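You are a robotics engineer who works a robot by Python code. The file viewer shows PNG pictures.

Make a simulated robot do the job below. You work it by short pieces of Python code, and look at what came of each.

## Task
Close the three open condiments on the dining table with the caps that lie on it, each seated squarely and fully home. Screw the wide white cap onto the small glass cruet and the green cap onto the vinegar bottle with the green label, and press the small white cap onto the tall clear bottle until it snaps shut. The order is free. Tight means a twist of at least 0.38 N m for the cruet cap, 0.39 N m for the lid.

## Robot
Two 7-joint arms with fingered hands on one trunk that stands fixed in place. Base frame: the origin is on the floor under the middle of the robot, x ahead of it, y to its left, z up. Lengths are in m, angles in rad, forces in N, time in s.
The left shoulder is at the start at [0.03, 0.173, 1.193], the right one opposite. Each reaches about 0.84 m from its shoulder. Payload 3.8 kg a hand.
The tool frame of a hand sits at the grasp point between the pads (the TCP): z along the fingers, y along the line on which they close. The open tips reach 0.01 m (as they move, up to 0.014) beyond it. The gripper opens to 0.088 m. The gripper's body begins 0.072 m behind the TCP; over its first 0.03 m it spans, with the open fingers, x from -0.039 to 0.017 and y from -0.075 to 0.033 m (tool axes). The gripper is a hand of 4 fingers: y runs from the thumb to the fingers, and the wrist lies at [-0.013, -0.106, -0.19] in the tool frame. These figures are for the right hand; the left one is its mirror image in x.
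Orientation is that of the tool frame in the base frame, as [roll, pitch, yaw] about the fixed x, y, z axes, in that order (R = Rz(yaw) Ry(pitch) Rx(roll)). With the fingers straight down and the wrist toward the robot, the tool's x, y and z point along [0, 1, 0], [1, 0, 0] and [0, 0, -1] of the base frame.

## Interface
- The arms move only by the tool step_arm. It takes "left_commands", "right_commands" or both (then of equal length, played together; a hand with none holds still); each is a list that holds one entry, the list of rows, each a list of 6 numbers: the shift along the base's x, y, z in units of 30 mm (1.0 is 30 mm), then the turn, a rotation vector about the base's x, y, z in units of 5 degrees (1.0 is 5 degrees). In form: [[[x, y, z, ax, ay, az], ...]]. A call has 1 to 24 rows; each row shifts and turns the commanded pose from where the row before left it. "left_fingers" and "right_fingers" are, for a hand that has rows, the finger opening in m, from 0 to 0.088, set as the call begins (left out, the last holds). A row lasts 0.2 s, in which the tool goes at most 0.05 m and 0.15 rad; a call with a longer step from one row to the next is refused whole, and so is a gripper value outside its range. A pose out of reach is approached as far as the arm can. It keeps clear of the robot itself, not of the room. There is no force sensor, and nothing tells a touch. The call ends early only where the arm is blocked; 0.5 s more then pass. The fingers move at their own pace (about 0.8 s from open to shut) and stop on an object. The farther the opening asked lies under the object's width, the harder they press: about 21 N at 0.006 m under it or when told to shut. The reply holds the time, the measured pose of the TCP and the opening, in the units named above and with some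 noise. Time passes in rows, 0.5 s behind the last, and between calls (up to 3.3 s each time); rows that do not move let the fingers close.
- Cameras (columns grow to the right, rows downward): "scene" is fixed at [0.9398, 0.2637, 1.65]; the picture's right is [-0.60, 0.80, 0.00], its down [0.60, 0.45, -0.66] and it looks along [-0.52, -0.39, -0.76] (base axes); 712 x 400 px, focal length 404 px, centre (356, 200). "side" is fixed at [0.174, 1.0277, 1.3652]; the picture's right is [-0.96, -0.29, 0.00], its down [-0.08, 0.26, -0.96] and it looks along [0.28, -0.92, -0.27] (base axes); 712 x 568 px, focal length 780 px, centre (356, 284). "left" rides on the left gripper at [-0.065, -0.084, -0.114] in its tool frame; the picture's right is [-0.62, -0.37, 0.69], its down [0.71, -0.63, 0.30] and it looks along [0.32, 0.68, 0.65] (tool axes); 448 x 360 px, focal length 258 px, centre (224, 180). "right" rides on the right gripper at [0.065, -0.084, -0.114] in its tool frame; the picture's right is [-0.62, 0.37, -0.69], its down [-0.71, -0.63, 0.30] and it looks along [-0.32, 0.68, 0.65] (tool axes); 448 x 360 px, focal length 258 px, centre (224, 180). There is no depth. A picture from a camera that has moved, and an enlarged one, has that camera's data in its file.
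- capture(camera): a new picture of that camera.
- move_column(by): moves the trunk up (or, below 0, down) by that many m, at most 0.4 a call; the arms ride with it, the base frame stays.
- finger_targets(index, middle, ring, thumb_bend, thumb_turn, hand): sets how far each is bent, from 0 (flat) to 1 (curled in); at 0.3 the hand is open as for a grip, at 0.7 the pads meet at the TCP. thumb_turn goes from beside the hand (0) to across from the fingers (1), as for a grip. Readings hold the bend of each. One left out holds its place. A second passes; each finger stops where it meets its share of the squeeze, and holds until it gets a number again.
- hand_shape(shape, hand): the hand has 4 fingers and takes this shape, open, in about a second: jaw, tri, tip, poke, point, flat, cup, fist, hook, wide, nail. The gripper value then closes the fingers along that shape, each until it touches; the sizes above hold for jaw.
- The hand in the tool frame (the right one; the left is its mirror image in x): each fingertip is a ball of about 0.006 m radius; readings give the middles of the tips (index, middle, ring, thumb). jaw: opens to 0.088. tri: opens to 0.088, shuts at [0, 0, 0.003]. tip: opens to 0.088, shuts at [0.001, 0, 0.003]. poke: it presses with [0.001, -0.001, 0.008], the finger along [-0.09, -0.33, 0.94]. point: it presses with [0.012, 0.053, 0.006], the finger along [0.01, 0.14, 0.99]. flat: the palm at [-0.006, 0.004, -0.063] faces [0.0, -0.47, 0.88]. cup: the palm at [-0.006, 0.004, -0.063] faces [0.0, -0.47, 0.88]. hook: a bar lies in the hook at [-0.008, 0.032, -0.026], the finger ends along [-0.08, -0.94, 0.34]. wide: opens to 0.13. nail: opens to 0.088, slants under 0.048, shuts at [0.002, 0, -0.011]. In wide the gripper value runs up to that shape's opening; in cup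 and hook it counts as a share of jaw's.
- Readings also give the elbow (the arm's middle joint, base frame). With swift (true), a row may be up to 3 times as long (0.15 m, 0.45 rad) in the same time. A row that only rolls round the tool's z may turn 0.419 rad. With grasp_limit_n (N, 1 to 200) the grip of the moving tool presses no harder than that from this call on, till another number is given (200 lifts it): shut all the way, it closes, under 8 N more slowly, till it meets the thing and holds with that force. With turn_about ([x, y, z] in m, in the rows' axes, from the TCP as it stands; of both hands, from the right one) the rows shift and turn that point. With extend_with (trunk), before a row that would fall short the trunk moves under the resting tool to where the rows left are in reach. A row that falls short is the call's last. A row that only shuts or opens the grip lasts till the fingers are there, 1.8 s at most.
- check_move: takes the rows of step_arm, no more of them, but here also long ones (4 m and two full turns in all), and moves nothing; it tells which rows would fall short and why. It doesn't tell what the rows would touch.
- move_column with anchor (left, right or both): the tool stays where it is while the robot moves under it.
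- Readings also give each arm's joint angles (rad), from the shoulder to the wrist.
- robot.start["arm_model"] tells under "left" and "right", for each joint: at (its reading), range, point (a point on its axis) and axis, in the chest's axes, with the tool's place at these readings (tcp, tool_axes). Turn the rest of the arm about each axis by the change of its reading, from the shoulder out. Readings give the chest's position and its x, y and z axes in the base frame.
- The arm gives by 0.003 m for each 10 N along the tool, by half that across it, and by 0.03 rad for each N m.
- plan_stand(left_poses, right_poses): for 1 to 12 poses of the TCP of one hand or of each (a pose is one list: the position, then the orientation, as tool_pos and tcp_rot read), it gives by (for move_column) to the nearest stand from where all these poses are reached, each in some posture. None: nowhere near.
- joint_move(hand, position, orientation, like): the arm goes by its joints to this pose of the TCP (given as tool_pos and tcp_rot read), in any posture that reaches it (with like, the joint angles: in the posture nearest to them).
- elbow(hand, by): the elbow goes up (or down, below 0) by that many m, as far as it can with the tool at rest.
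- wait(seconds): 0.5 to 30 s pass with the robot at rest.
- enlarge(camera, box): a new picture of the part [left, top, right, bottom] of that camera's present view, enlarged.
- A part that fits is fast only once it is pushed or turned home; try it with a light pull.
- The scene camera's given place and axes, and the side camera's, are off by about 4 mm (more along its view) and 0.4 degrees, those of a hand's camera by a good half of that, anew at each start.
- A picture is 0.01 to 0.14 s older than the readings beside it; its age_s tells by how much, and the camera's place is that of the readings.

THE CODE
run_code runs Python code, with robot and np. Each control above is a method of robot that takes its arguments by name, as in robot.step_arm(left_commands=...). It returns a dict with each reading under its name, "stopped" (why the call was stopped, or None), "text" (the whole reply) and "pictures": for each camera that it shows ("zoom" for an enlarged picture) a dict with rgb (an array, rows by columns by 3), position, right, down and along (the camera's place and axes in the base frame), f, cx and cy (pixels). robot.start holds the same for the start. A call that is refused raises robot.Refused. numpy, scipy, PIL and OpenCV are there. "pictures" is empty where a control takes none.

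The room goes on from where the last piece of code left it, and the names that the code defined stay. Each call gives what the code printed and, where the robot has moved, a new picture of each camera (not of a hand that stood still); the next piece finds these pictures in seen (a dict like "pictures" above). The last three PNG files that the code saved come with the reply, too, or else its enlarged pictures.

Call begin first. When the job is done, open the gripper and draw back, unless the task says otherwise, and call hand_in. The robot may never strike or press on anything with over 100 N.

Request:
begin()

```text
The code runs in /workdir/runs/start0.
clock: 0.0
left_tool_pos: [0.5303, 0.1941, 1.1984]
left_tcp_rot: [3.14, 0.001, 1.572]
left_finger_gap: 0.0879
left_shape: jaw
left_bend: [0.3, 0.3, 0.3, 0.3, 0.97]
left_fingertips: [[-0.0053, 0.0488, 0.002], [0.0088, 0.0501, 0.0027], [0.0228, 0.0497, 0.0], [0.0002, -0.0503, 0.0014]]
left_joint angles: [-0.11, 0.257, -0.023, 1.801, -0.682, 0.534, 0.469]
left_elbow: [0.1438, 0.2664, 1.4807]
right_tool_pos: [0.537, -0.2543, 1.1597]
right_tcp_rot: [3.141, 0.0, 1.571]
right_finger_gap: 0.0874
right_shape: jaw
right_bend: [0.3, 0.3, 0.3, 0.3, 0.97]
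right_fingertips: [[0.0051, 0.0493, 0.0019], [-0.0085, 0.0495, 0.0031], [-0.0228, 0.0503, 0.0005], [0.0003, -0.0499, 0.0011]]
right_joint angles: [0.262, 0.3, 0.218, 1.803, -0.726, 0.45, 0.374]
right_elbow: [0.1554, -0.3012, 1.4628]
trunk travel left (down, up): [-0.2, 0.39]
chest position: [0.0005, -0.0004, 1.1937]
chest axes: [[1.0, -0.0002, -0.0003], [0.0002, 1.0, 0.0], [0.0003, 0.0, 1.0]]
at 0 s; pictures: scene, right, left, side
```

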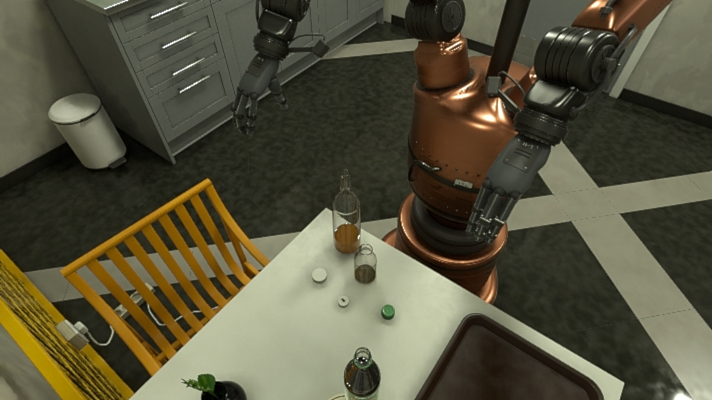

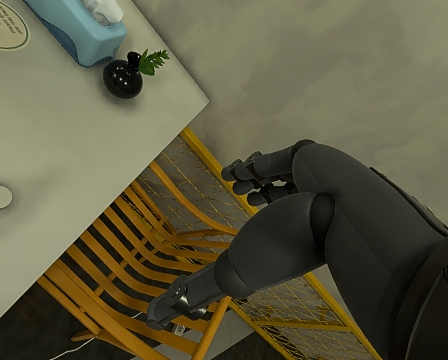

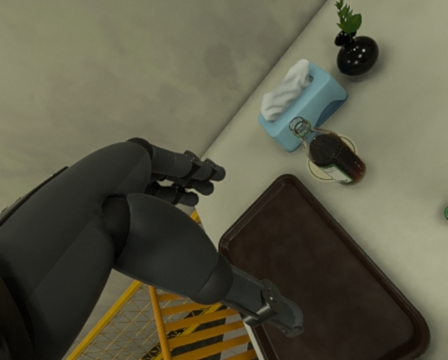

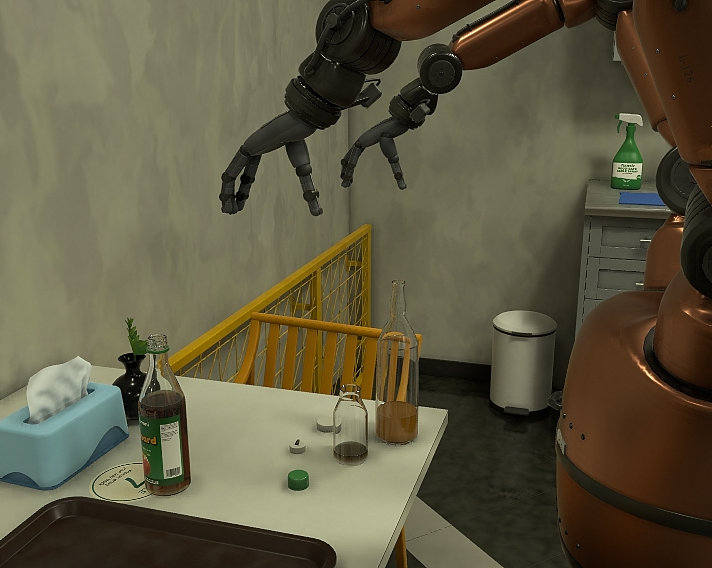

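```python
import json
print({k:(v if k not in('pictures','text') else None) for k,v in robot.start.items()})
for k,p in robot.start['pictures'].items(): print(k,{a:b for a,b in p.items() if a!='rgb'})
r1=robot.enlarge(camera='side',box=[270,270,450,510])
r2=robot.enlarge(camera='scene',box=[290,160,430,330])
r3=robot.enlarge(camera='side',box=[90,320,230,510])
for r in (r1,r2,r3): print({a:b for a,b in r['pictures']['zoom'].items() if a!='rgb'}, r['pictures']['zoom']['rgb'].shape)
```

```text
{'stopped': None, 'text': None, 'clock': 0.0, 'left_tool_pos': [0.5303, 0.1941, 1.1984], 'left_tcp_rot': [3.14, 0.001, 1.572], 'left_finger_gap': 0.0879, 'left_shape': 'jaw', 'left_bend': [0.3, 0.3, 0.3, 0.3, 0.97], 'left_fingertips': [[-0.0053, 0.0488, 0.002], [0.0088, 0.0501, 0.0027], [0.0228, 0.0497, 0.0], [0.0002, -0.0503, 0.0014]], 'left_joint angles': [-0.11, 0.257, -0.023, 1.801, -0.682, 0.534, 0.469], 'left_elbow': [0.1438, 0.2664, 1.4807], 'right_tool_pos': [0.537, -0.2543, 1.1597], 'right_tcp_rot': [3.141, 0.0, 1.571], 'right_finger_gap': 0.0874, 'right_shape': 'jaw', 'right_bend': [0.3, 0.3, 0.3, 0.3, 0.97], 'right_fingertips': [[0.0051, 0.0493, 0.0019], [-0.0085, 0.0495, 0.0031], [-0.0228, 0.0503, 0.0005], [0.0003, -0.0499, 0.0011]], 'right_joint angles': [0.262, 0.3, 0.218, 1.803, -0.726, 0.45, 0.374], 'right_elbow': [0.1554, -0.3012, 1.4628], 'trunk travel left (down, up)': [-0.2, 0.39], 'chest position': [0.0005, -0.0004, 1.1937], 'chest axes': [[1.0, -0.0002, -0.0003], [0.0002, 1.0, 0.0], [0.0003, 0.0, 1.0]], 'pictures': None, 'arm_model': {'left': {'at': [-0.11048, 0.25656, -0.02321, 1.80135, -0.68242, 0.53442, 0.47019], 'range': [[-2.25147, 2.25147], [-1.46608, 2.05949], [-2.56563, 2.56563], [0.03491, 2.56563], [-2.86234, 2.86234], [-2.00713, 2.00713], [-3.00197,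 3.00197]], 'point': [[0.0297, 0.1192, -0.1483], [0.0297, 0.1735, 0.0003], [0.0541, 0.203, 0.0891], [0.1451, 0.266, 0.2889], [0.2455, 0.2533, 0.2795], [0.4237, 0.2065, 0.1958], [0.4659, 0.2065, 0.1399]], 'axis': [[-0.0002, 0.3429, 0.9394], [0.1104, 0.9336, -0.3408], [-0.252, -0.3054, -0.9183], [0.0881, 0.9377, -0.336], [-0.8806, 0.231, 0.4137], [0.362, 0.8914, 0.2728], [-0.6021, 0.0002, 0.7984]], 'slides': [False, False, False, False, False, False, False], 'tcp': [0.5297, 0.1939, 0.006], 'tool_axes': [[0.0002, 1.0, 0.0], [1.0, -0.0002, 0.0004], [0.0004, 0.0, -1.0]]}, 'right': {'at': [0.2625, 0.3002, 0.21869, 1.80258, -0.72606, 0.45064, 0.37263], 'range': [[-2.25147, 2.25147], [-1.46608, 2.05949], [-2.56563, 2.56563], [0.03491, 2.56563], [-2.86234, 2.86234], [-2.00713, 2.00713], [-3.00197, 3.00197]], 'point': [[0.0297, -0.1192, -0.1483], [0.0297, -0.1734, 0.0003], [0.0573, -0.2121, 0.0845], [0.1556, -0.2998, 0.2711], [0.2557, -0.298, 0.2537], [0.431, -0.2659, 0.1577], [0.4731, -0.2659, 0.1018]], 'axis': [[0.0002, 0.3429, -0.9394], [0.2594, 0.9072, 0.3312], [0.2853, -0.3996, 0.8712], [0.053, 0.9141, 0.402], [0.8659, 0.1584, -0.4746], [-0.2906, 0.9314, -0.2193], [0.602, -0.0002, -0.7985]], 'slides': [False, False, False, False, False, False, False], 'tcp': [0.5369, -0.2534, -0.0321], 'tool_axes': [[0.0001, 1.0, -0.0001], [1.0, -0.0001, 0.0002], [0.0002, -0.0001, -1.0]]}}}
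scene {'position': array([0.9398, 0.2637, 1.65  ]), 'right': array([-0.6006,  0.7995,  0.    ]), 'down': array([ 0.6038,  0.4537, -0.6554]), 'along': array([-0.524 , -0.3937, -0.7553]), 'f': 404.1, 'cx': 356.0, 'cy': 200.0, 'age_s': 0.058}
right {'position': array([ 0.4531, -0.1886,  1.2746]), 'right': array([ 0.3682, -0.6206,  0.6923]), 'down': array([-0.6306, -0.7138, -0.3046]), 'along': array([ 0.6832, -0.3244, -0.6543]), 'f': 258.3, 'cx': 224.0, 'cy': 180.0, 'age_s': 0.015}
left {'position': array([0.4489, 0.1286, 1.3112]), 'right': array([-0.3678, -0.62  , -0.693 ]), 'down': array([-0.6293,  0.7147, -0.3054]), 'along': array([ 0.6847,  0.3238, -0.6531]), 'f': 258.3, 'cx': 224.0, 'cy': 180.0, 'age_s': 0.044}
side {'position': array([0.174 , 1.0277, 1.3652]), 'right': array([-0.9564, -0.292 ,  0.    ]), 'down': array([-0.0793,  0.2597, -0.9624]), 'along': array([ 0.281 , -0.9205, -0.2715]), 'f': 780.3, 'cx': 356.0, 'cy': 284.0, 'age_s': 0.08}
{'position': array([0.174 , 1.0277, 1.3652]), 'right': array([-0.9564, -0.292 ,  0.    ]), 'down': array([-0.0793,  0.2597, -0.9624]), 'along': array([ 0.281 , -0.9205, -0.2715]), 'f': 1846.7, 'cx': 346.5, 'cy': 33.1, 'age_s': 0.08} (568, 712, 3)
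{'position': array([0.9398, 0.2637, 1.65  ]), 'right': array([-0.6006,  0.7995,  0.    ]), 'down': array([ 0.6038,  0.4537, -0.6554]), 'along': array([-0.524 , -0.3937, -0.7553]), 'f': 950.9, 'cx': 346.6, 'cy': 94.1, 'age_s': 0.058} (400, 712, 3)
{'position': array([0.174 , 1.0277, 1.3652]), 'right': array([-0.9564, -0.292 ,  0.    ]), 'down': array([-0.0793,  0.2597, -0.9624]), 'along': array([ 0.281 , -0.9205, -0.2715]), 'f': 2332.6, 'cx': 941.9, 'cy': -107.6, 'age_s': 0.08} (568, 712, 3)
at 0 s; pictures: 002_zoom.png, 003_zoom.png, 004_zoom.png
```

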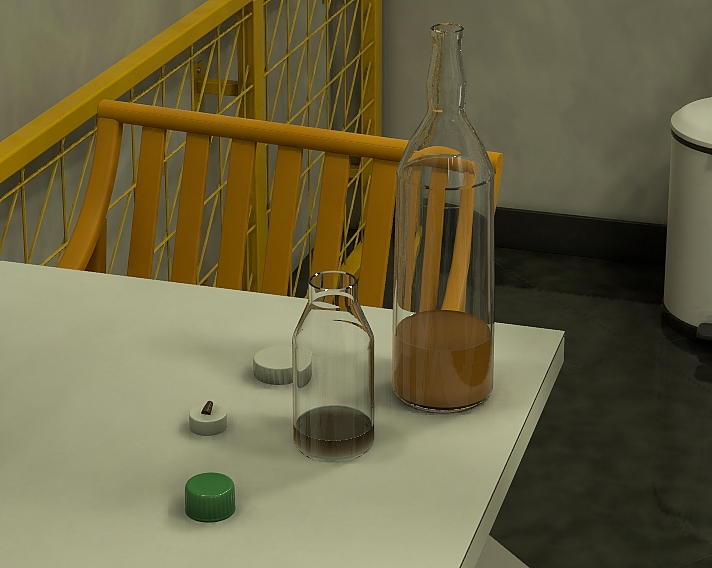

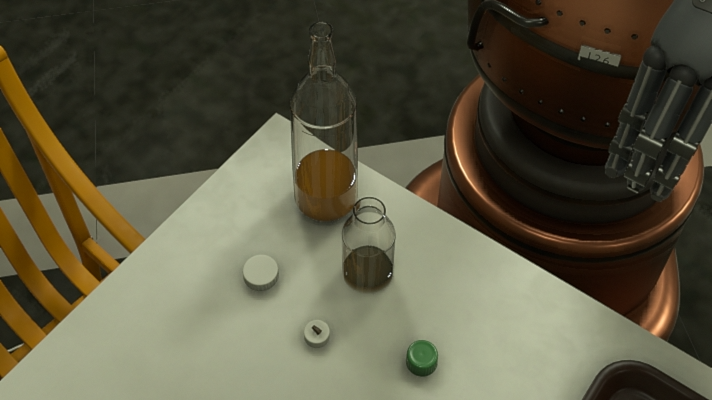

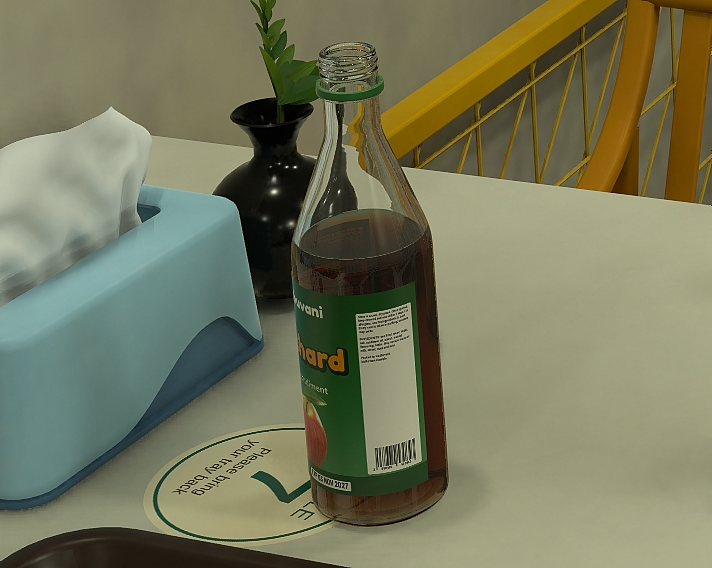

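```python
from PIL import Image, ImageDraw
import cv2
from scipy.spatial.transform import Rotation as Rot
np.set_printoptions(precision=4,suppress=True)
def ray(p,u,v):
    d=np.array(p['along'])+np.array(p['right'])*(u-p['cx'])/p['f']+np.array(p['down'])*(v-p['cy'])/p['f']
    return np.array(p['position']),d/np.linalg.norm(d)
def tri(*obs):
    A=np.zeros((3,3));b=np.zeros(3);rs=[]
    for p,u,v in obs:
        o,d=ray(p,u,v);M=np.eye(3)-np.outer(d,d);A+=M;b+=M@o;rs.append((o,M))
    x=np.linalg.solve(A,b)
    return x,[round(float(np.linalg.norm(M@(x-o))),4) for o,M in rs]
def onz(p,u,v,z):
    o,d=ray(p,u,v);return o+d*(z-o[2])/d[2]
def proj(p,X):
    d=np.array(X)-np.array(p['position']);z=d@np.array(p['along'])
    return np.stack([p['cx']+p['f']*(d@np.array(p['right']))/z,p['cy']+p['f']*(d@np.array(p['down']))/z],-1)
def zoom(cam,box): return robot.enlarge(camera=cam,box=[int(round(b)) for b in box])['pictures']['zoom']
Z1,Z2,Z3=[r['pictures']['zoom'] for r in (r1,r2,r3)]
S0=robot.start['pictures']
print('tall mouth',tri((Z1,447,28),(Z2,321,31)))
print('cruet mouth',tri((Z1,333,280),(Z2,370,209)))
print('wide cap top',tri((Z1,282,358),(Z2,260,270)))
print('small cap top',tri((Z1,208,414),(Z2,317,331)))
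print('green cap top',tri((Z1,210,484),(Z2,422,354)))
print('corner',tri((Z1,564,331),(Z2,277,113)))
print('vin mouth',tri((Z3,348,50),(S0['scene'],362,354)))
A1=zoom('side',[275,405,385,495])
A2=zoom('scene',[300,255,410,325])
A3=zoom('scene',[310,335,420,400])
```

```text
tall mouth (array([ 0.459 , -0.1265,  1.031 ]), [0.0038, 0.0038])
cruet mouth (array([ 0.5089, -0.0316,  0.8833]), [0.0029, 0.0029])
wide cap top (array([ 0.5781, -0.122 ,  0.7751]), [0.0052, 0.0052])
small cap top (array([ 0.5983, -0.03  ,  0.7742]), [0.0035, 0.0035])
green cap top (array([0.5586, 0.0696, 0.7816]), [0.0037, 0.0037])
corner (array([ 0.3952, -0.2511,  0.7637]), [0.0045, 0.0045])
vin mouth (array([0.7413, 0.1265, 0.9978]), [0.0024, 0.0024])
at 0 s; pictures: 005_zoom.png, 006_zoom.png, 007_zoom.png
```

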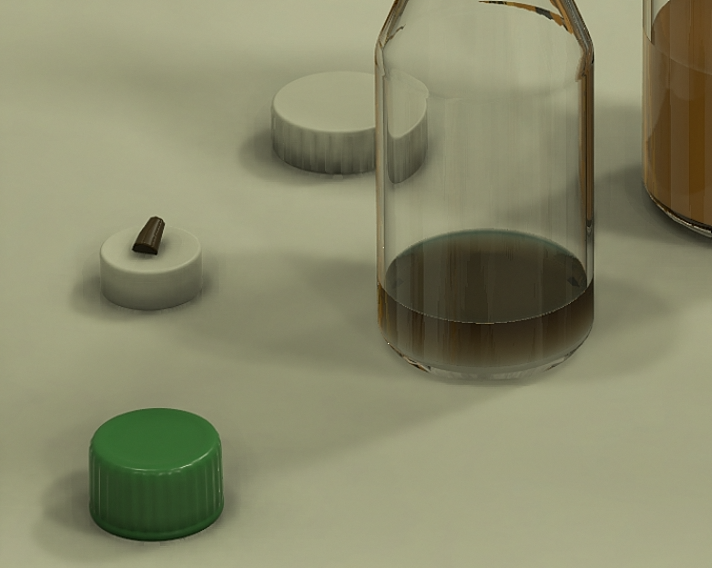

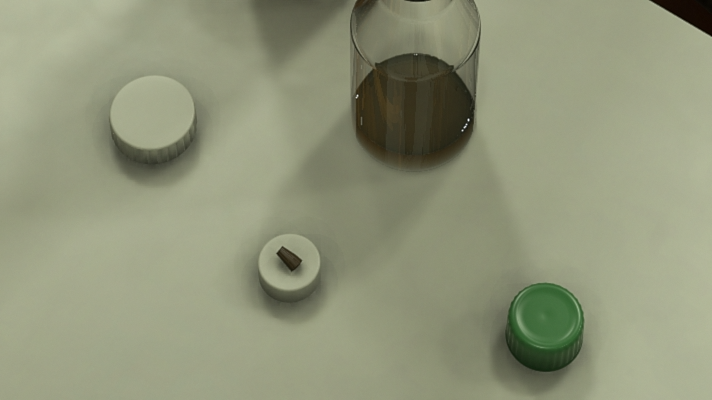

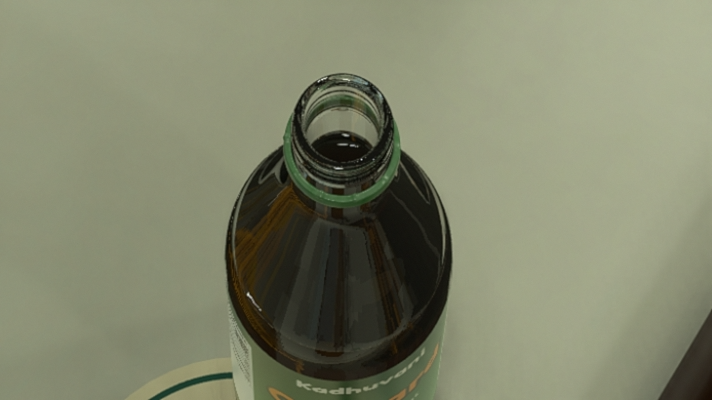

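```python
from scipy.optimize import least_squares
AM=robot.start['arm_model']
def rv(a,t):
    K=np.array([[0,-a[2],a[1]],[a[2],0,-a[0]],[-a[1],a[0],0]])
    return np.eye(3)+np.sin(t)*K+(1-np.cos(t))*K@K
MOD={h:dict(at=np.array(AM[h]['at']),rng=np.array(AM[h]['range']),pt=np.array(AM[h]['point']),ax=np.array([np.array(a)/np.linalg.norm(a) for a in AM[h]['axis']]),tcp=np.array(AM[h]['tcp']),R=np.array(AM[h]['tool_axes']).T) for h in AM}
def fk(h,q,cz=1.1937,full=False):
    m=MOD[h];R=np.eye(3);t=np.array([0.0005,-0.0004,cz]);pts=[];axs=[]
    for i in range(7):
        pts.append(R@m['pt'][i]+t);axs.append(R@m['ax'][i])
        Ri=rv(m['ax'][i],q[i]-m['at'][i]);t=t+R@(m['pt'][i]-Ri@m['pt'][i]);R=R@Ri
    p=R@m['tcp']+t
    if full: return p,R@m['R'],np.array(pts),np.array(axs)
    return p,R@m['R']
def ik(h,p,R,q0,cz=1.1937,it=60,marg=0.05):
    m=MOD[h];q=np.array(q0,float)
    for k in range(it):
        P,RR,pts,axs=fk(h,q,cz,True)
        e=np.r_[p-P,0.3*Rot.from_matrix(R@RR.T).as_rotvec()]
        if np.linalg.norm(e)<2e-4: break
        J=np.r_[np.cross(axs,P-pts).T,0.3*axs.T]
        dq=J.T@np.linalg.solve(J@J.T+1e-4*np.eye(6),e)
        dq*=min(1,0.3/np.abs(dq).max())
        q=np.clip(q+dq,m['rng'][:,0]+marg,m['rng'][:,1]-marg)
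    return q,np.linalg.norm(e)
def Rdown(yaw_deg):
    # tool y (thumb->fingers) points at heading yaw, z down
    a=np.radians(yaw_deg);y=np.array([np.cos(a),np.sin(a),0]);z=np.array([0,0,-1.]);return np.c_[np.cross(y,z),y,z]
def Rside(h,head_deg,tilt_deg):
    # tool z at heading, pitched down by tilt, index up
    a=np.radians(head_deg);t=np.radians(tilt_deg)
    z=np.array([np.cos(a)*np.cos(t),np.sin(a)*np.cos(t),-np.sin(t)])
    y=np.array([-np.sin(a),np.cos(a),0])*(1 if h=='left' else -1)
    return np.c_[np.cross(y,z),y,z]
def eul(R): return [float(x) for x in Rot.from_matrix(R).as_euler('xyz')]
def Rm(e): return Rot.from_euler('xyz',e).as_matrix()
for h in AM: print(fk(h,robot.start[h+'_joint angles'],full=True)[2], fk(h,robot.start[h+'_joint angles'])[0])
for P in ([0.55,0.08,1.0],[0.55,0.08,0.885],[0.5,0.08,0.885],[0.578,-0.122,0.77],[0.559,0.07,0.77],[0.459,-0.127,1.04]):
  for cz in (1.1,1.19,1.3):
    out=[]
    for sg in (1,-1):
        q=MOD['right']['at'];last=None
        for y in range(0,200,10):
            q,e=ik('right',np.array(P),Rdown(sg*y),q,cz)
            if e>1e-3:
                if last is None and y<40: continue
                break
            last=sg*y
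        out.append(last)
    print(P,cz,out)
for name,u,v in [('tray c1',470,312),('tray c2',607,392),('tray',418,398),('edge',624,383),('edge',130,399)]:
    print(name,onz(S0['scene'],u,v,0.77))
for name,u,v in [('tissue',50,490),('tissue',129,436),('tissue',0,482),('tray',65,497),('tray',335,545),('vase',132,420)]:
    print(name,onz(S0['side'],u,v,0.765))
```

```text
[[0.0302 0.1188 1.0454]
 [0.0302 0.1731 1.194 ]
 [0.0546 0.2026 1.2828]
 [0.1457 0.2656 1.4825]
 [0.2461 0.2529 1.4731]
 [0.4243 0.2062 1.3894]
 [0.4665 0.2062 1.3335]] [0.5303 0.1935 1.1996]
[[ 0.0302 -0.1196  1.0454]
 [ 0.0302 -0.1738  1.194 ]
 [ 0.0578 -0.2125  1.2782]
 [ 0.1561 -0.3002  1.4648]
 [ 0.2561 -0.2984  1.4474]
 [ 0.4314 -0.2663  1.3513]
 [ 0.4735 -0.2663  1.2955]] [ 0.5374 -0.2537  1.1616]
[0.55, 0.08, 1.0] 1.1 [120, -80]
[0.55, 0.08, 1.0] 1.19 [130, -90]
[0.55, 0.08, 1.0] 1.3 [120, -80]
[0.55, 0.08, 0.885] 1.1 [130, -90]
[0.55, 0.08, 0.885] 1.19 [120, -80]
[0.55, 0.08, 0.885] 1.3 [100, -60]
[0.5, 0.08, 0.885] 1.1 [160, -120]
[0.5, 0.08, 0.885] 1.19 [150, -110]
[0.5, 0.08, 0.885] 1.3 [130, -80]
[0.578, -0.122, 0.77] 1.1 [110, -120]
[0.578, -0.122, 0.77] 1.19 [100, -100]
[0.578, -0.122, 0.77] 1.3 [60, -20]
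[0.559, 0.07, 0.77] 1.1 [110, -80]
[0.559, 0.07, 0.77] 1.19 [100, -60]
[0.559, 0.07, 0.77] 1.3 [60, -20]
[0.459, -0.127, 1.04] 1.1 [170, -180]
[0.459, -0.127, 1.04] 1.19 [190, -190]
[0.459, -0.127, 1.04] 1.3 [190, -190]
tray c1 [0.4457 0.2239 0.77  ]
tray c2 [0.4364 0.5264 0.77  ]
tray [0.6779 0.2239 0.77  ]
edge [0.3971 0.5497 0.77  ]
edge [ 1.029  -0.2403  0.77  ]
tissue [0.8993 0.1856 0.765 ]
tissue [0.8851 0.0012 0.765 ]
tissue [0.9855 0.1881 0.765 ]
tray [0.8661 0.1955 0.765 ]
tray [0.4574 0.1925 0.765 ]
vase [ 0.9143 -0.0537  0.765 ]
at 0 s; pictures: none, as the robot has not moved
```

```python
CMD={h:[np.array(robot.start[h+'_tool_pos']),Rm(robot.start[h+'_tcp_rot'])] for h in ('left','right')}
LAST=robot.start
def meas(h,r=None):
    r=r or LAST
    return np.array(r[h+'_tool_pos']),Rm(r[h+'_tcp_rot'])
def rep(r=None,hs=('left','right')):
    r=r or LAST
    for h in hs:
        p,R=meas(h,r)
        print(h,'p',p,'dp(mm)',np.round((p-CMD[h][0])*1000,1),'dR(mrad)',np.round(Rot.from_matrix(R@CMD[h][1].T).as_rotvec()*1000,1),'gap',r[h+'_finger_gap'],'q',r[h+'_joint angles'],'cz',r['chest position'][2],'stop',r['stopped'])
def mkrows(p0,R0,p1,R1,step,ang,n=None):
    w=Rot.from_matrix(R1@R0.T).as_rotvec();d=np.array(p1)-p0
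    n=n or max(1,int(np.ceil(max(np.linalg.norm(d)/step,np.linalg.norm(w)/ang)-1e-9)))
    return [list(map(float,np.r_[d/n/0.03,w/n/np.radians(5)]))]*n
def play(h,rows,fingers=None,**kw):
    global LAST
    for i in range(0,len(rows),24):
        a={h+'_commands':[rows[i:i+24]]}
        if fingers is not None and i==0: a[h+'_fingers']=fingers
        LAST=robot.step_arm(**a,**kw)
        for r in rows[i:i+24]:
            CMD[h][0]=CMD[h][0]+np.array(r[:3])*0.03
            CMD[h][1]=Rot.from_rotvec(np.array(r[3:])*np.radians(5)).as_matrix()@CMD[h][1]
        if LAST['stopped']:
            print('STOPPED',LAST['stopped']);print(LAST['text']);raise RuntimeError('stopped')
    return LAST
def go(h,p=None,R=None,fingers=None,step=0.03,ang=0.12,n=None,**kw):
    p=CMD[h][0] if p is None else np.array(p,float);R=CMD[h][1] if R is None else R
    return play(h,mkrows(CMD[h][0],CMD[h][1],p,R,step,ang,n),fingers,**kw)
def chk(h,*poses):
    p0,R0=CMD[h];rows=[]
    for p,R in poses:
        rows+=mkrows(p0,R0,np.array(p),R,9,9,1);p0,R0=np.array(p),R
    print(robot.check_move(**{h+'_commands':[rows]})['text'])
def cap_(cam): return robot.capture(camera=cam)['pictures'][cam]
VIEWS=[]
def view(h,tag=''):
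    global LAST
    r=robot.capture(camera=h);p=dict(r['pictures'][h]);p['hand']=h;p['tag']=tag
    p['tool']=meas(h,r) if h+'_tool_pos' in r else meas(h)
    VIEWS.append(p);return p
def tile(ims,name,cols=2):
    h=max(i.shape[0] for i in ims);w=max(i.shape[1] for i in ims);rows=(len(ims)+cols-1)//cols
    o=np.zeros((rows*h,cols*w,3),np.uint8)
    for k,i in enumerate(ims): o[k//cols*h:k//cols*h+i.shape[0],k%cols*w:k%cols*w+i.shape[1]]=i
    Image.fromarray(o).save(name)
r=go('right',[0.45,-0.20,1.15],Rdown(30));print(r['text']);rep()
v=view('right');print(list(robot.capture(camera='right').keys()))
```

```text
clock: 1.4
left_tool_pos: [0.5298, 0.1945, 1.1984]
left_tcp_rot: [3.14, 0.001, 1.572]
left_finger_gap: 0.0879
left_shape: jaw
left_bend: [0.3, 0.3, 0.3, 0.3, 0.97]
left_fingertips: [[-0.0053, 0.0488, 0.002], [0.0088, 0.0501, 0.0027], [0.0228, 0.0497, 0.0], [0.0002, -0.0503, 0.0014]]
left_joint angles: [-0.11, 0.257, -0.023, 1.801, -0.682, 0.534, 0.469]
left_elbow: [0.1447, 0.2638, 1.4853]
right_tool_pos: [0.4499, -0.1959, 1.1513]
right_tcp_rot: [3.14, 0.004, 2.091]
right_finger_gap: 0.0875
right_shape: jaw
right_bend: [0.3, 0.3, 0.3, 0.3, 0.97]
right_fingertips: [[0.0051, 0.0493, 0.0019], [-0.0085, 0.0495, 0.0031], [-0.0228, 0.0503, 0.0005], [0.0003, -0.0499, 0.0011]]
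right_joint angles: [0.705, 0.15, 0.665, 2.079, -0.124, 0.393, -0.593]
right_elbow: [0.0995, -0.3122, 1.4779]
right joints allow a turn about the tool's z of: [0.0, -2.967]
trunk travel left (down, up): [-0.2, 0.39]
chest position: [0.0003, -0.0003, 1.1937]
chest axes: [[1.0, 0.0, -0.0001], [0.0, 1.0, -0.0001], [0.0001, 0.0001, 1.0]]
left p [0.5298 0.1945 1.1984] dp(mm) [-0.5  0.4  0. ] dR(mrad) [0. 0. 0.] gap 0.0879 q [-0.11, 0.257, -0.023, 1.801, -0.682, 0.534, 0.469] cz 1.1937 stop None
right p [ 0.4499 -0.1959  1.1513] dp(mm) [-0.1  4.1  1.3] dR(mrad) [-2.7 -3.4 -3.4] gap 0.0875 q [0.705, 0.15, 0.665, 2.079, -0.124, 0.393, -0.593] cz 1.1937 stop None
['stopped', 'text', 'taken', 'pictures']
at 1 s; pictures: scene, right, side
```

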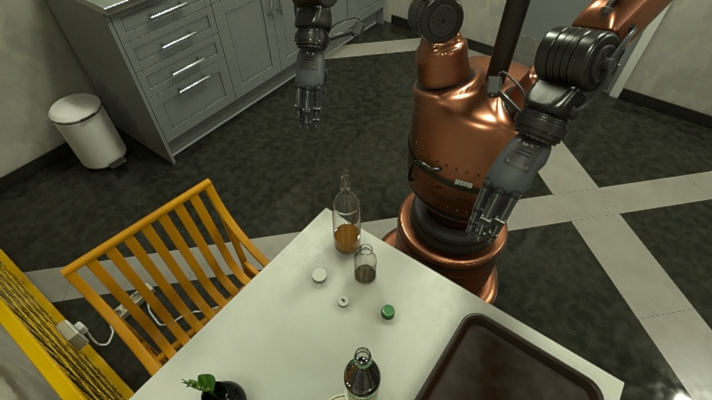

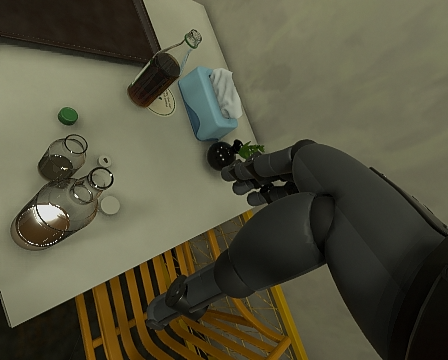

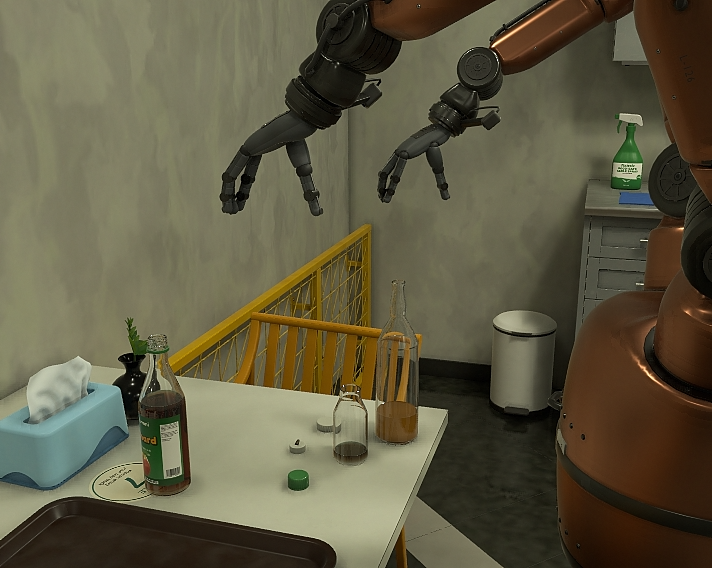

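```python
F={'green':np.array([0.5586,0.0696,0.7816]),'small':np.array([0.5983,-0.03,0.7742]),'wide':np.array([0.5781,-0.122,0.7751]),
   'cruet':np.array([0.5089,-0.0316,0.8833]),'tall':np.array([0.459,-0.1265,1.031]),'vin':np.array([0.7413,0.1265,0.9978])}
RAD={'green':0.0155,'small':0.013,'wide':0.021,'cruet':0.016,'tall':0.011,'vin':0.0135}
def settle(t=0.5):
    global LAST
    LAST=robot.wait(seconds=t);return LAST
def zoomat(cam,X,half,p=None):
    p=p or cap_(cam);c=proj(p,X);dist=(np.array(X)-p['position'])@p['along']
    H,W=p['rgb'].shape[:2]
    if dist<0.02 or not(5<c[0]<W-5 and 5<c[1]<H-5): return None
    s=max(half*p['f']/dist,H/12+1)
    b=[max(0,c[0]-s),max(0,c[1]-s),min(W,c[0]+s),min(H,c[1]+s)]
    return zoom(cam,b)
CAL=[]
def calview(h):
    settle();p=view(h);zs={}
    for k in F:
        z=zoomat(h,F[k],0.03,p)
        if z is not None: zs[k]=z
    CAL.append(dict(h=h,p=p,z=zs,tool=meas(h)));rep(hs=[h]);return p
def camof(h,P,R):
    s=1 if h=='right' else -1
    p0=S0[h];P0,R0=meas(h,robot.start)
    return dict(position=np.array(P)+R@np.array([0.065*s,-0.084,-0.114]),right=R@R0.T@p0['right'],down=R@R0.T@p0['down'],along=R@R0.T@p0['along'],f=258.3,cx=224,cy=180)
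ps=[calview('right')]
def Rt(yaw,tx=0,ty=0): return Rdown(yaw)@Rot.from_euler('xy',[tx,ty],degrees=True).as_matrix()
cands=[([0.60,-0.22,1.08],Rt(85,15)),([0.62,-0.12,1.09],Rt(60,30)),([0.50,-0.10,1.11],Rt(-15,25)),([0.50,-0.10,1.11],Rt(20,20,-20))]
q=LAST['right_joint angles']
for P,R in cands:
    c=camof('right',P,R);q,e=ik('right',np.array(P),R,q)
    print(c['position'],c['along'],e,q,{k:proj(c,F[k]).round() for k in F})
print({k:(z['f'],z['position']) for k,z in CAL[0]['z'].items()})
```

```text
right p [ 0.4502 -0.1958  1.1509] dp(mm) [0.2 4.2 0.9] dR(mrad) [-1.4 -1.5 -3.4] gap 0.0875 q [0.703, 0.152, 0.663, 2.079, -0.127, 0.394, -0.59] cz 1.1937 stop None
[ 0.5307 -0.2658  1.2119] [ 0.366   0.4599 -0.8091] 7.656509912443555e-06 [ 0.3606  1.0262  0.6725  0.8497 -0.5416  1.3731 -1.3611] {'green': array([190.,  91.]), 'small': array([175., 140.]), 'wide': array([135., 168.]), 'cruet': array([160.,  77.]), 'tall': array([105.,   2.]), 'vin': array([347., 103.])}
[ 0.5558 -0.1011  1.2307] [ 0.413   0.0663 -0.9084] 1.7044660603155726e-05 [-0.0232  1.176   0.4474  0.5716 -0.6676  1.4513 -0.7652] {'green': array([139.,  65.]), 'small': array([145., 132.]), 'wide': array([117., 181.]), 'cruet': array([81., 96.]), 'tall': array([-97., 158.]), 'vin': array([331.,  26.])}
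[ 0.4898 -0.03    1.2488] [ 0.2464 -0.402  -0.8819] 7.1755492157039425e-06 [-0.1301  0.5762  0.1432  1.6408 -0.6605  0.9317  0.8761] {'green': array([ 48., 110.]), 'small': array([122., 128.]), 'wide': array([162., 166.]), 'cruet': array([ 96., 170.]), 'tall': array([174., 270.]), 'vin': array([  77., -164.])}
[ 0.4257 -0.0126  1.2154] [ 0.596  -0.4165 -0.6866] 4.794785350173516e-06 [-0.2491  0.5734  0.1409  1.7606 -1.0271  0.8906  0.5968] {'green': array([51., 25.]), 'small': array([105.,  95.]), 'wide': array([114., 154.]), 'cruet': array([ 67., 110.]), 'tall': array([109., 253.]), 'vin': array([259., -92.])}
{'green': (1499.5, array([ 0.3464, -0.1825,  1.2647])), 'small': (1499.5, array([ 0.3464, -0.1825,  1.2647])), 'wide': (1499.5, array([ 0.3464, -0.1825,  1.2647])), 'cruet': (1499.5, array([ 0.3464, -0.1825,  1.2647])), 'tall': (1452.7, array([ 0.3464, -0.1825,  1.2647])), 'vin': (1499.5, array([ 0.3464, -0.1825,  1.2647]))}
at 2 s; pictures: scene, side, 017_zoom.png, 018_zoom.png, 019_zoom.png
```

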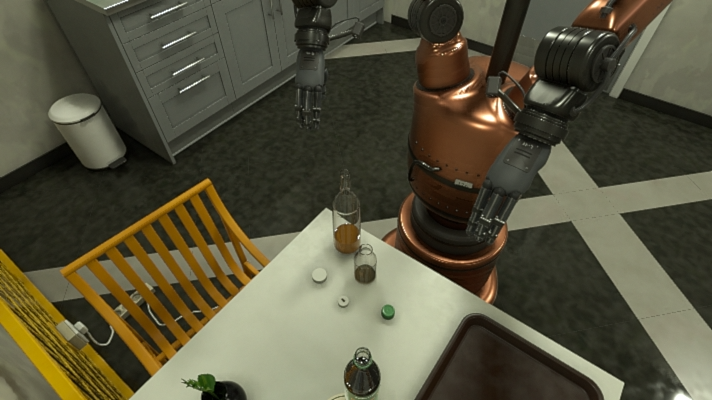

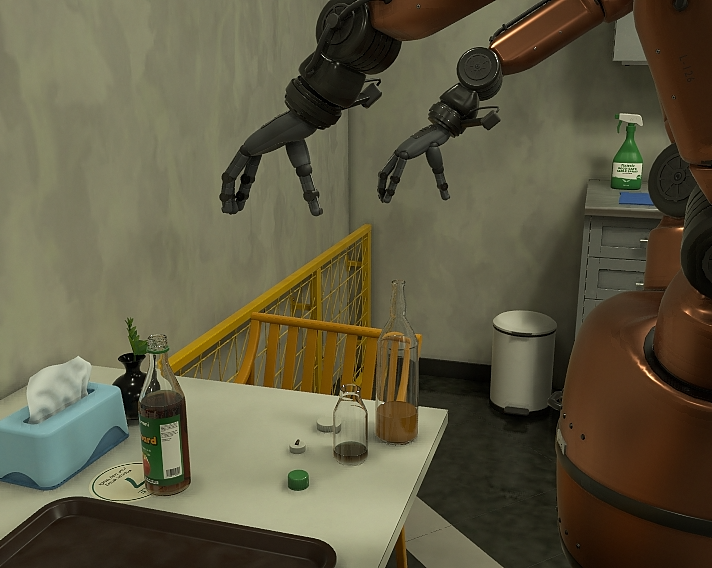

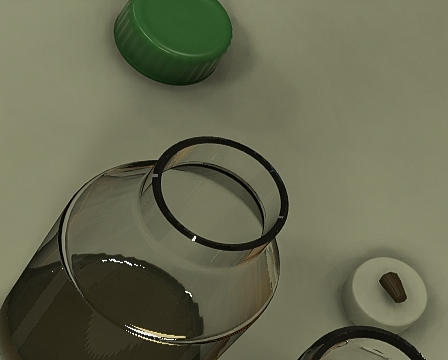

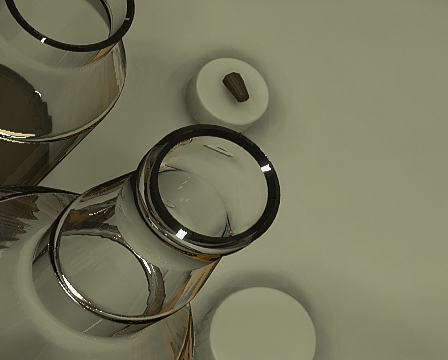

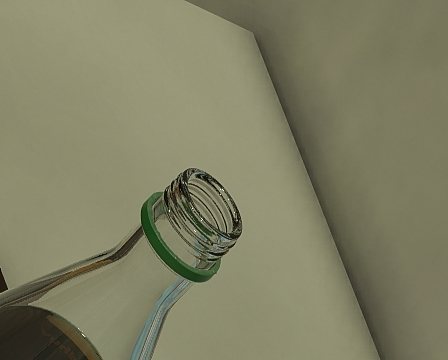

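```python
for P,R in cands[:3]:
    go('right',P,R);rep(hs=['right']);print([l for l in LAST['text'].split('\n') if 'allow' in l or 'short' in l]);ps.append(calview('right'))
tile([p['rgb'] for p in ps],'a.png')
```

```text
right p [ 0.6015 -0.2184  1.0797] dp(mm) [ 1.5  1.6 -0.3] dR(mrad) [-1.2  7.1  0.7] gap 0.0875 q [0.335, 1.026, 0.627, 0.822, -0.503, 1.382, -1.379] cz 1.1937 stop None
["right joints allow a turn about the tool's z of: [3.491, -0.175]"]
right p [ 0.6013 -0.2186  1.0797] dp(mm) [ 1.3  1.4 -0.3] dR(mrad) [-2.2  7.2 -1.3] gap 0.0875 q [0.337, 1.025, 0.625, 0.827, -0.503, 1.379, -1.375] cz 1.1937 stop None
right p [ 0.6205 -0.1177  1.0911] dp(mm) [0.5 2.3 1.1] dR(mrad) [ 2.2 -0.1  3. ] gap 0.0875 q [-0.044, 1.178, 0.396, 0.546, -0.618, 1.457, -0.785] cz 1.1937 stop None
["right joints allow a turn about the tool's z of: [2.094, 0.0]"]
right p [ 0.6203 -0.1175  1.0907] dp(mm) [0.3 2.5 0.7] dR(mrad) [-0.5 -0.9  4. ] gap 0.0875 q [-0.044, 1.178, 0.394, 0.548, -0.618, 1.457, -0.784] cz 1.1937 stop None
right p [ 0.5011 -0.0997  1.1087] dp(mm) [ 1.1  0.3 -1.3] dR(mrad) [ 3.9 -4.9 -2. ] gap 0.0875 q [-0.166, 0.572, 0.093, 1.646, -0.63, 0.911, 0.859] cz 1.1942 stop None
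["right joints allow a turn about the tool's z of: [1.571, -2.443]"]
right p [ 0.5013 -0.0998  1.1086] dp(mm) [ 1.3  0.2 -1.4] dR(mrad) [ 4.4 -3.  -1. ] gap 0.0875 q [-0.164, 0.572, 0.094, 1.644, -0.63, 0.913, 0.855] cz 1.1942 stop None
at 10 s; pictures: scene, right, side, a.png
```

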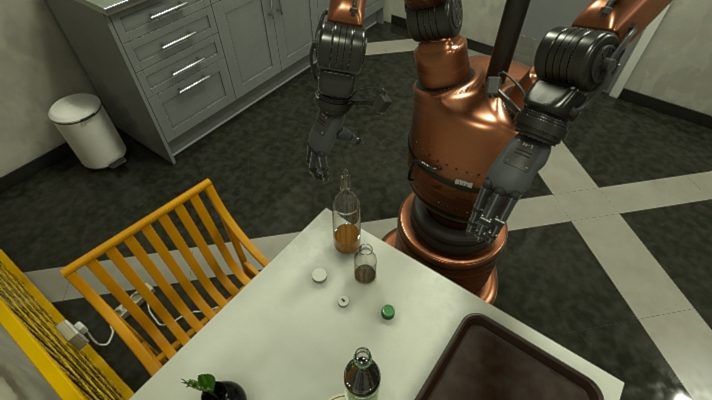

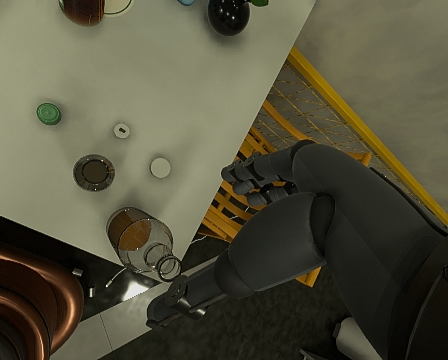

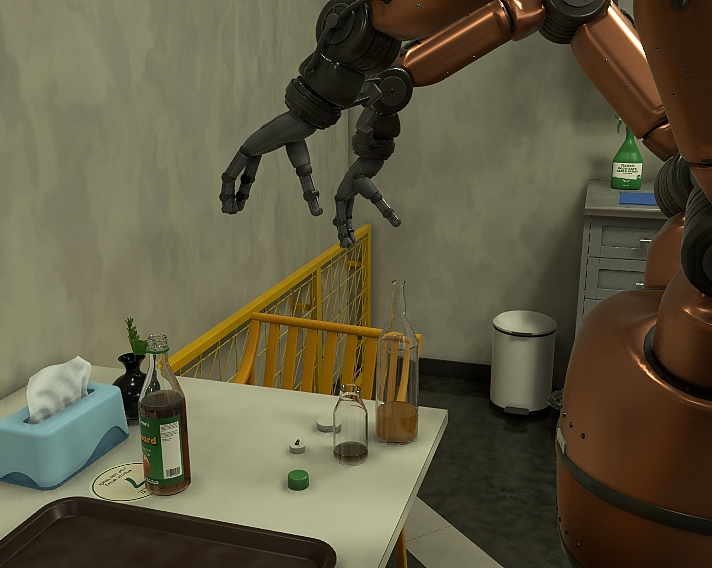

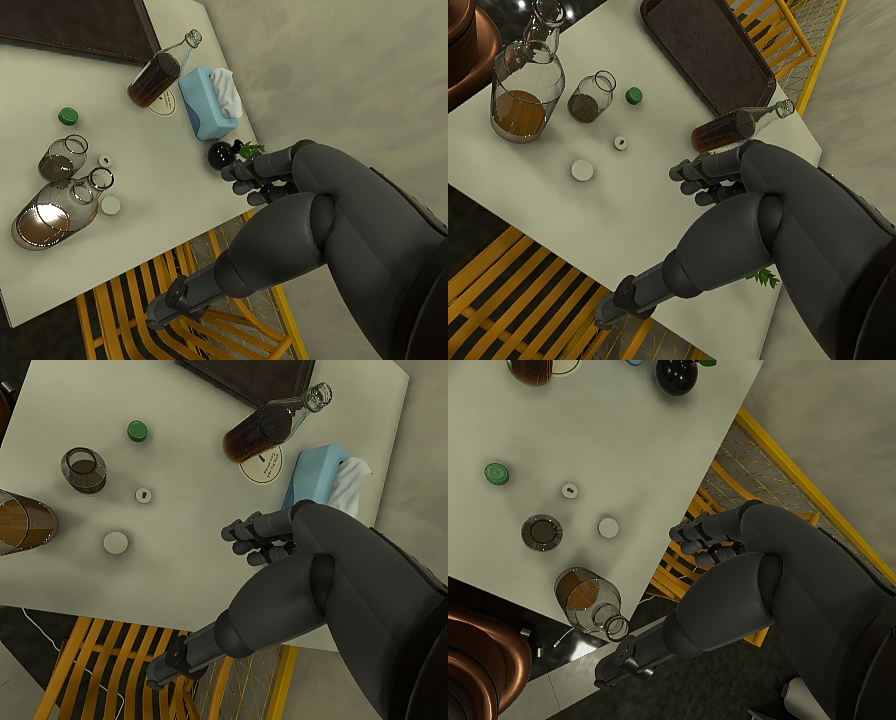

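```python
go('right',[0.48,-0.28,1.12],Rdown(30))
cands=[([0.50,0.20,1.10],Rt(-55,15)),([0.52,0.06,1.11],Rt(-10,25)),([0.62,0.12,1.10],Rt(-85,15))]
q=LAST['left_joint angles']
for P,R in cands:
    c=camof('left',P,R);q,e=ik('left',np.array(P),R,q)
    print(c['position'],c['along'],e,q,{k:proj(c,F[k]).round() for k in F})
ps2=[]
for P,R in cands[:2]:
    go('left',P,R);ps2.append(calview('left'))
tile([p['rgb'] for p in ps2],'a.png')
```

```text
[0.4171 0.205  1.2319] [ 0.547  -0.217  -0.8086] 2.7787889955792745e-05 [ 0.3527  0.5117  0.3803  1.6606 -0.2871  0.7997 -0.8554] {'green': array([296., 155.]), 'small': array([271., 114.]), 'wide': array([275.,  69.]), 'cruet': array([295.,  68.]), 'tall': array([ 277., -109.]), 'vin': array([132., 191.])}
[0.4812 0.0008 1.2488] [ 0.3946  0.259  -0.8817] 4.6883304899375016e-07 [-0.2718  0.6779  0.0137  1.4894 -0.4661  0.9093  0.3486] {'green': array([297., 190.]), 'small': array([311., 131.]), 'wide': array([355.,  88.]), 'cruet': array([358., 149.]), 'tall': array([538.,  24.]), 'vin': array([127., 151.])}
[0.5507 0.1658 1.2319] [ 0.3652 -0.4614 -0.8086] 0.00014347683503199412 [ 0.0864  1.101   0.4892  0.6705 -0.4114  1.3974 -1.2803] {'green': array([354., 175.]), 'small': array([298., 150.]), 'wide': array([277., 111.]), 'cruet': array([320.,  87.]), 'tall': array([259., -66.]), 'vin': array([214., 297.])}
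left p [0.4982 0.199  1.1003] dp(mm) [-1.8 -1.   0.3] dR(mrad) [ 0.3  2.7 -2.9] gap 0.0879 q [0.354, 0.51, 0.386, 1.665, -0.288, 0.799, -0.855] cz 1.1942 stop None
left p [0.5208 0.0611 1.1101] dp(mm) [0.8 1.1 0.1] dR(mrad) [-2.2  4.7 -2.3] gap 0.0879 q [-0.271, 0.679, 0.014, 1.485, -0.463, 0.915, 0.344] cz 1.1942 stop None
at 17 s; pictures: scene, right, left, side, a.png
```

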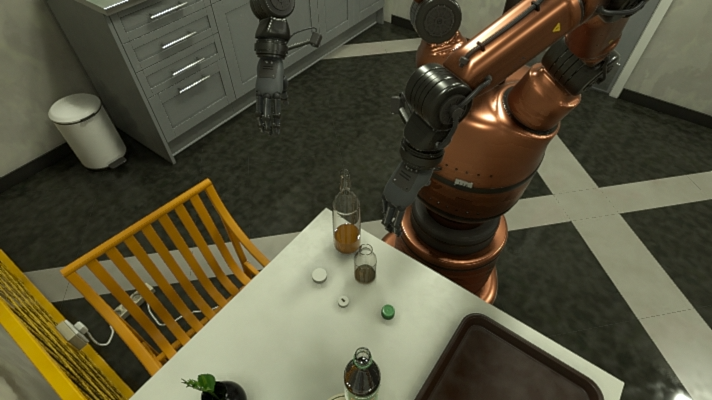

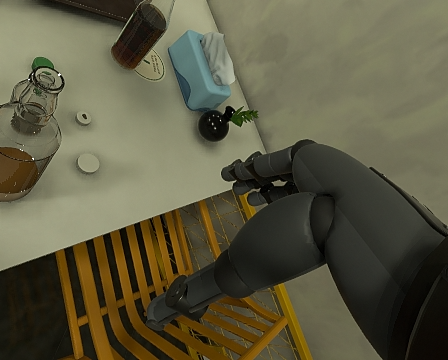

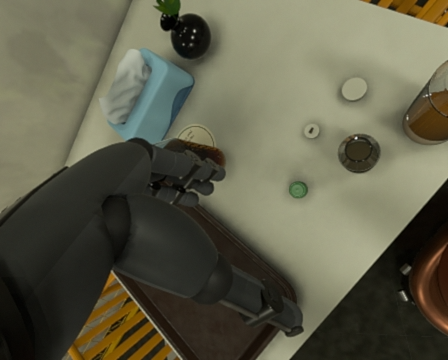

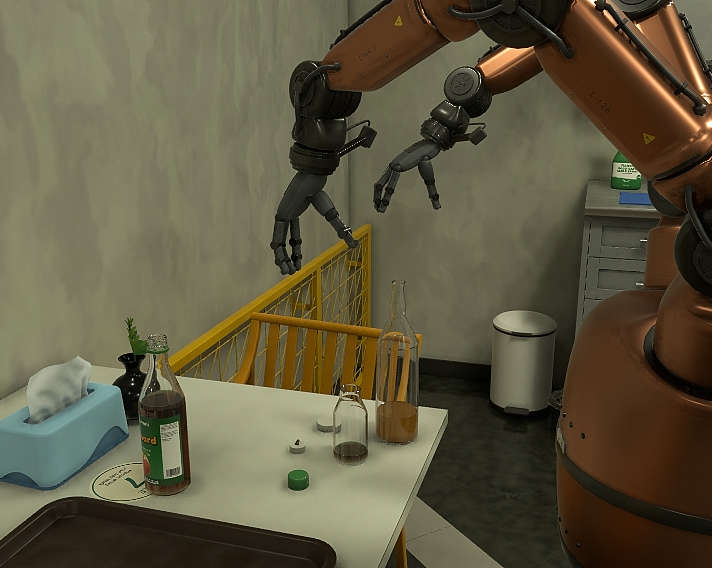

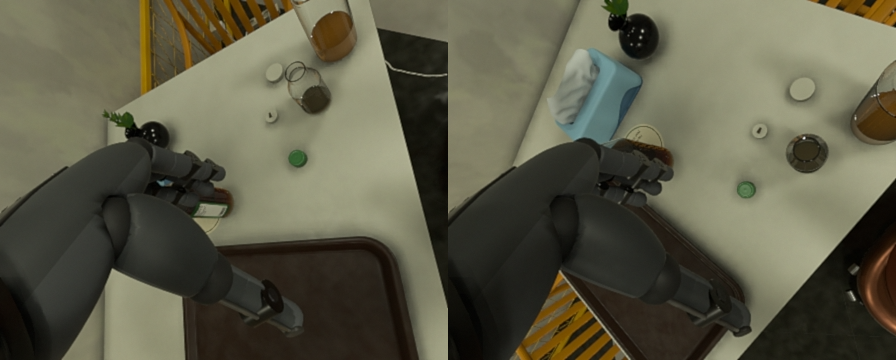

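```python
from scipy import ndimage as ndi
for cam in ('scene','side'):
    p=cap_(cam);CAL.append(dict(h=cam,p=p,z={k:zoomat(cam,F[k],0.03,p) for k in F}))
def rect(p,X,half=0.03,n=200):
    g=(np.arange(n)-(n-1)/2)*2*half/n
    # picture up = +x, picture left = +y
    W=np.zeros((n,n,3));W[...,0]=X[0]-g[:,None];W[...,1]=X[1]-g[None,:];W[...,2]=X[2]
    uv=proj(p,W).astype(np.float32)-0.5
    return cv2.remap(np.ascontiguousarray(p['rgb']),uv[...,0],uv[...,1],cv2.INTER_CUBIC)
def r2w(X,u,v,half=0.03,n=200): return np.array([X[0]-(v-(n-1)/2)*2*half/n,X[1]-(u-(n-1)/2)*2*half/n,X[2]])
def circ(im,r0,dr=8,mode='edge',c0=None,sr=60):
    n=im.shape[0];f=ndi.gaussian_filter(im.astype(float),(1.2,1.2,0));th=np.linspace(0,2*np.pi,72,endpoint=False);cs,sn=np.cos(th),np.sin(th)
    g=f.mean(2);c0=c0 or (n/2,n/2)
    def S(u,v,r):
        u,v=np.atleast_1d(u)[:,None],np.atleast_1d(v)[:,None]
        s=lambda rr: ndi.map_coordinates(g,[v+rr*sn,u+rr*cs],order=1,mode='nearest')
        if mode=='edge': d=np.abs(s(r-1.5)-s(r+1.5))
        else: d=np.maximum(np.minimum(s(r-6),s(r+6))-s(r),0)
        return np.sqrt(d+0.5).mean(1)
    U,V=np.meshgrid(np.arange(-sr,sr+1,2)+c0[0],np.arange(-sr,sr+1,2)+c0[1]);best=(-1,)
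    for r in np.arange(r0-dr,r0+dr+.1,2):
        s=S(U.ravel(),V.ravel(),r);i=s.argmax()
        if s[i]>best[0]: best=(s[i],U.ravel()[i],V.ravel()[i],r)
    from scipy.optimize import minimize
    x0=np.array(best[1:],float)
    o=minimize(lambda x:-S(x[0],x[1],x[2])[0],x0,method='Nelder-Mead',options=dict(initial_simplex=np.r_[[x0],x0+np.eye(3)]))
    return o.x
ims=[];FIT={}
for i,c in enumerate(CAL):
    for k in F:
        z=c['z'].get(k)
        if z is None: ims.append(np.zeros((200,200,3),np.uint8));continue
        im=rect(z,F[k]);mode='edge' if k in('green','small','wide') else 'ring'
        u,v,r=circ(im,RAD[k]/0.0003-(3 if mode=='ring' else 0),4,mode,sr=50);FIT[i,k]=(u,v,r)
        im=im.copy()
        for t in np.linspace(0,2*np.pi,24): cv2.circle(im,(int(round(u+r*np.cos(t))),int(round(v+r*np.sin(t)))),1,(255,0,0),-1)
        cv2.putText(im,f'{i} {k} {r*0.6:.1f}',(2,12),0,0.45,(255,255,0));ims.append(im)
tile(ims[:24],'a.png',6);tile(ims[24:],'b.png',6)
```

```text
at 17 s; pictures: a.png, b.png
```

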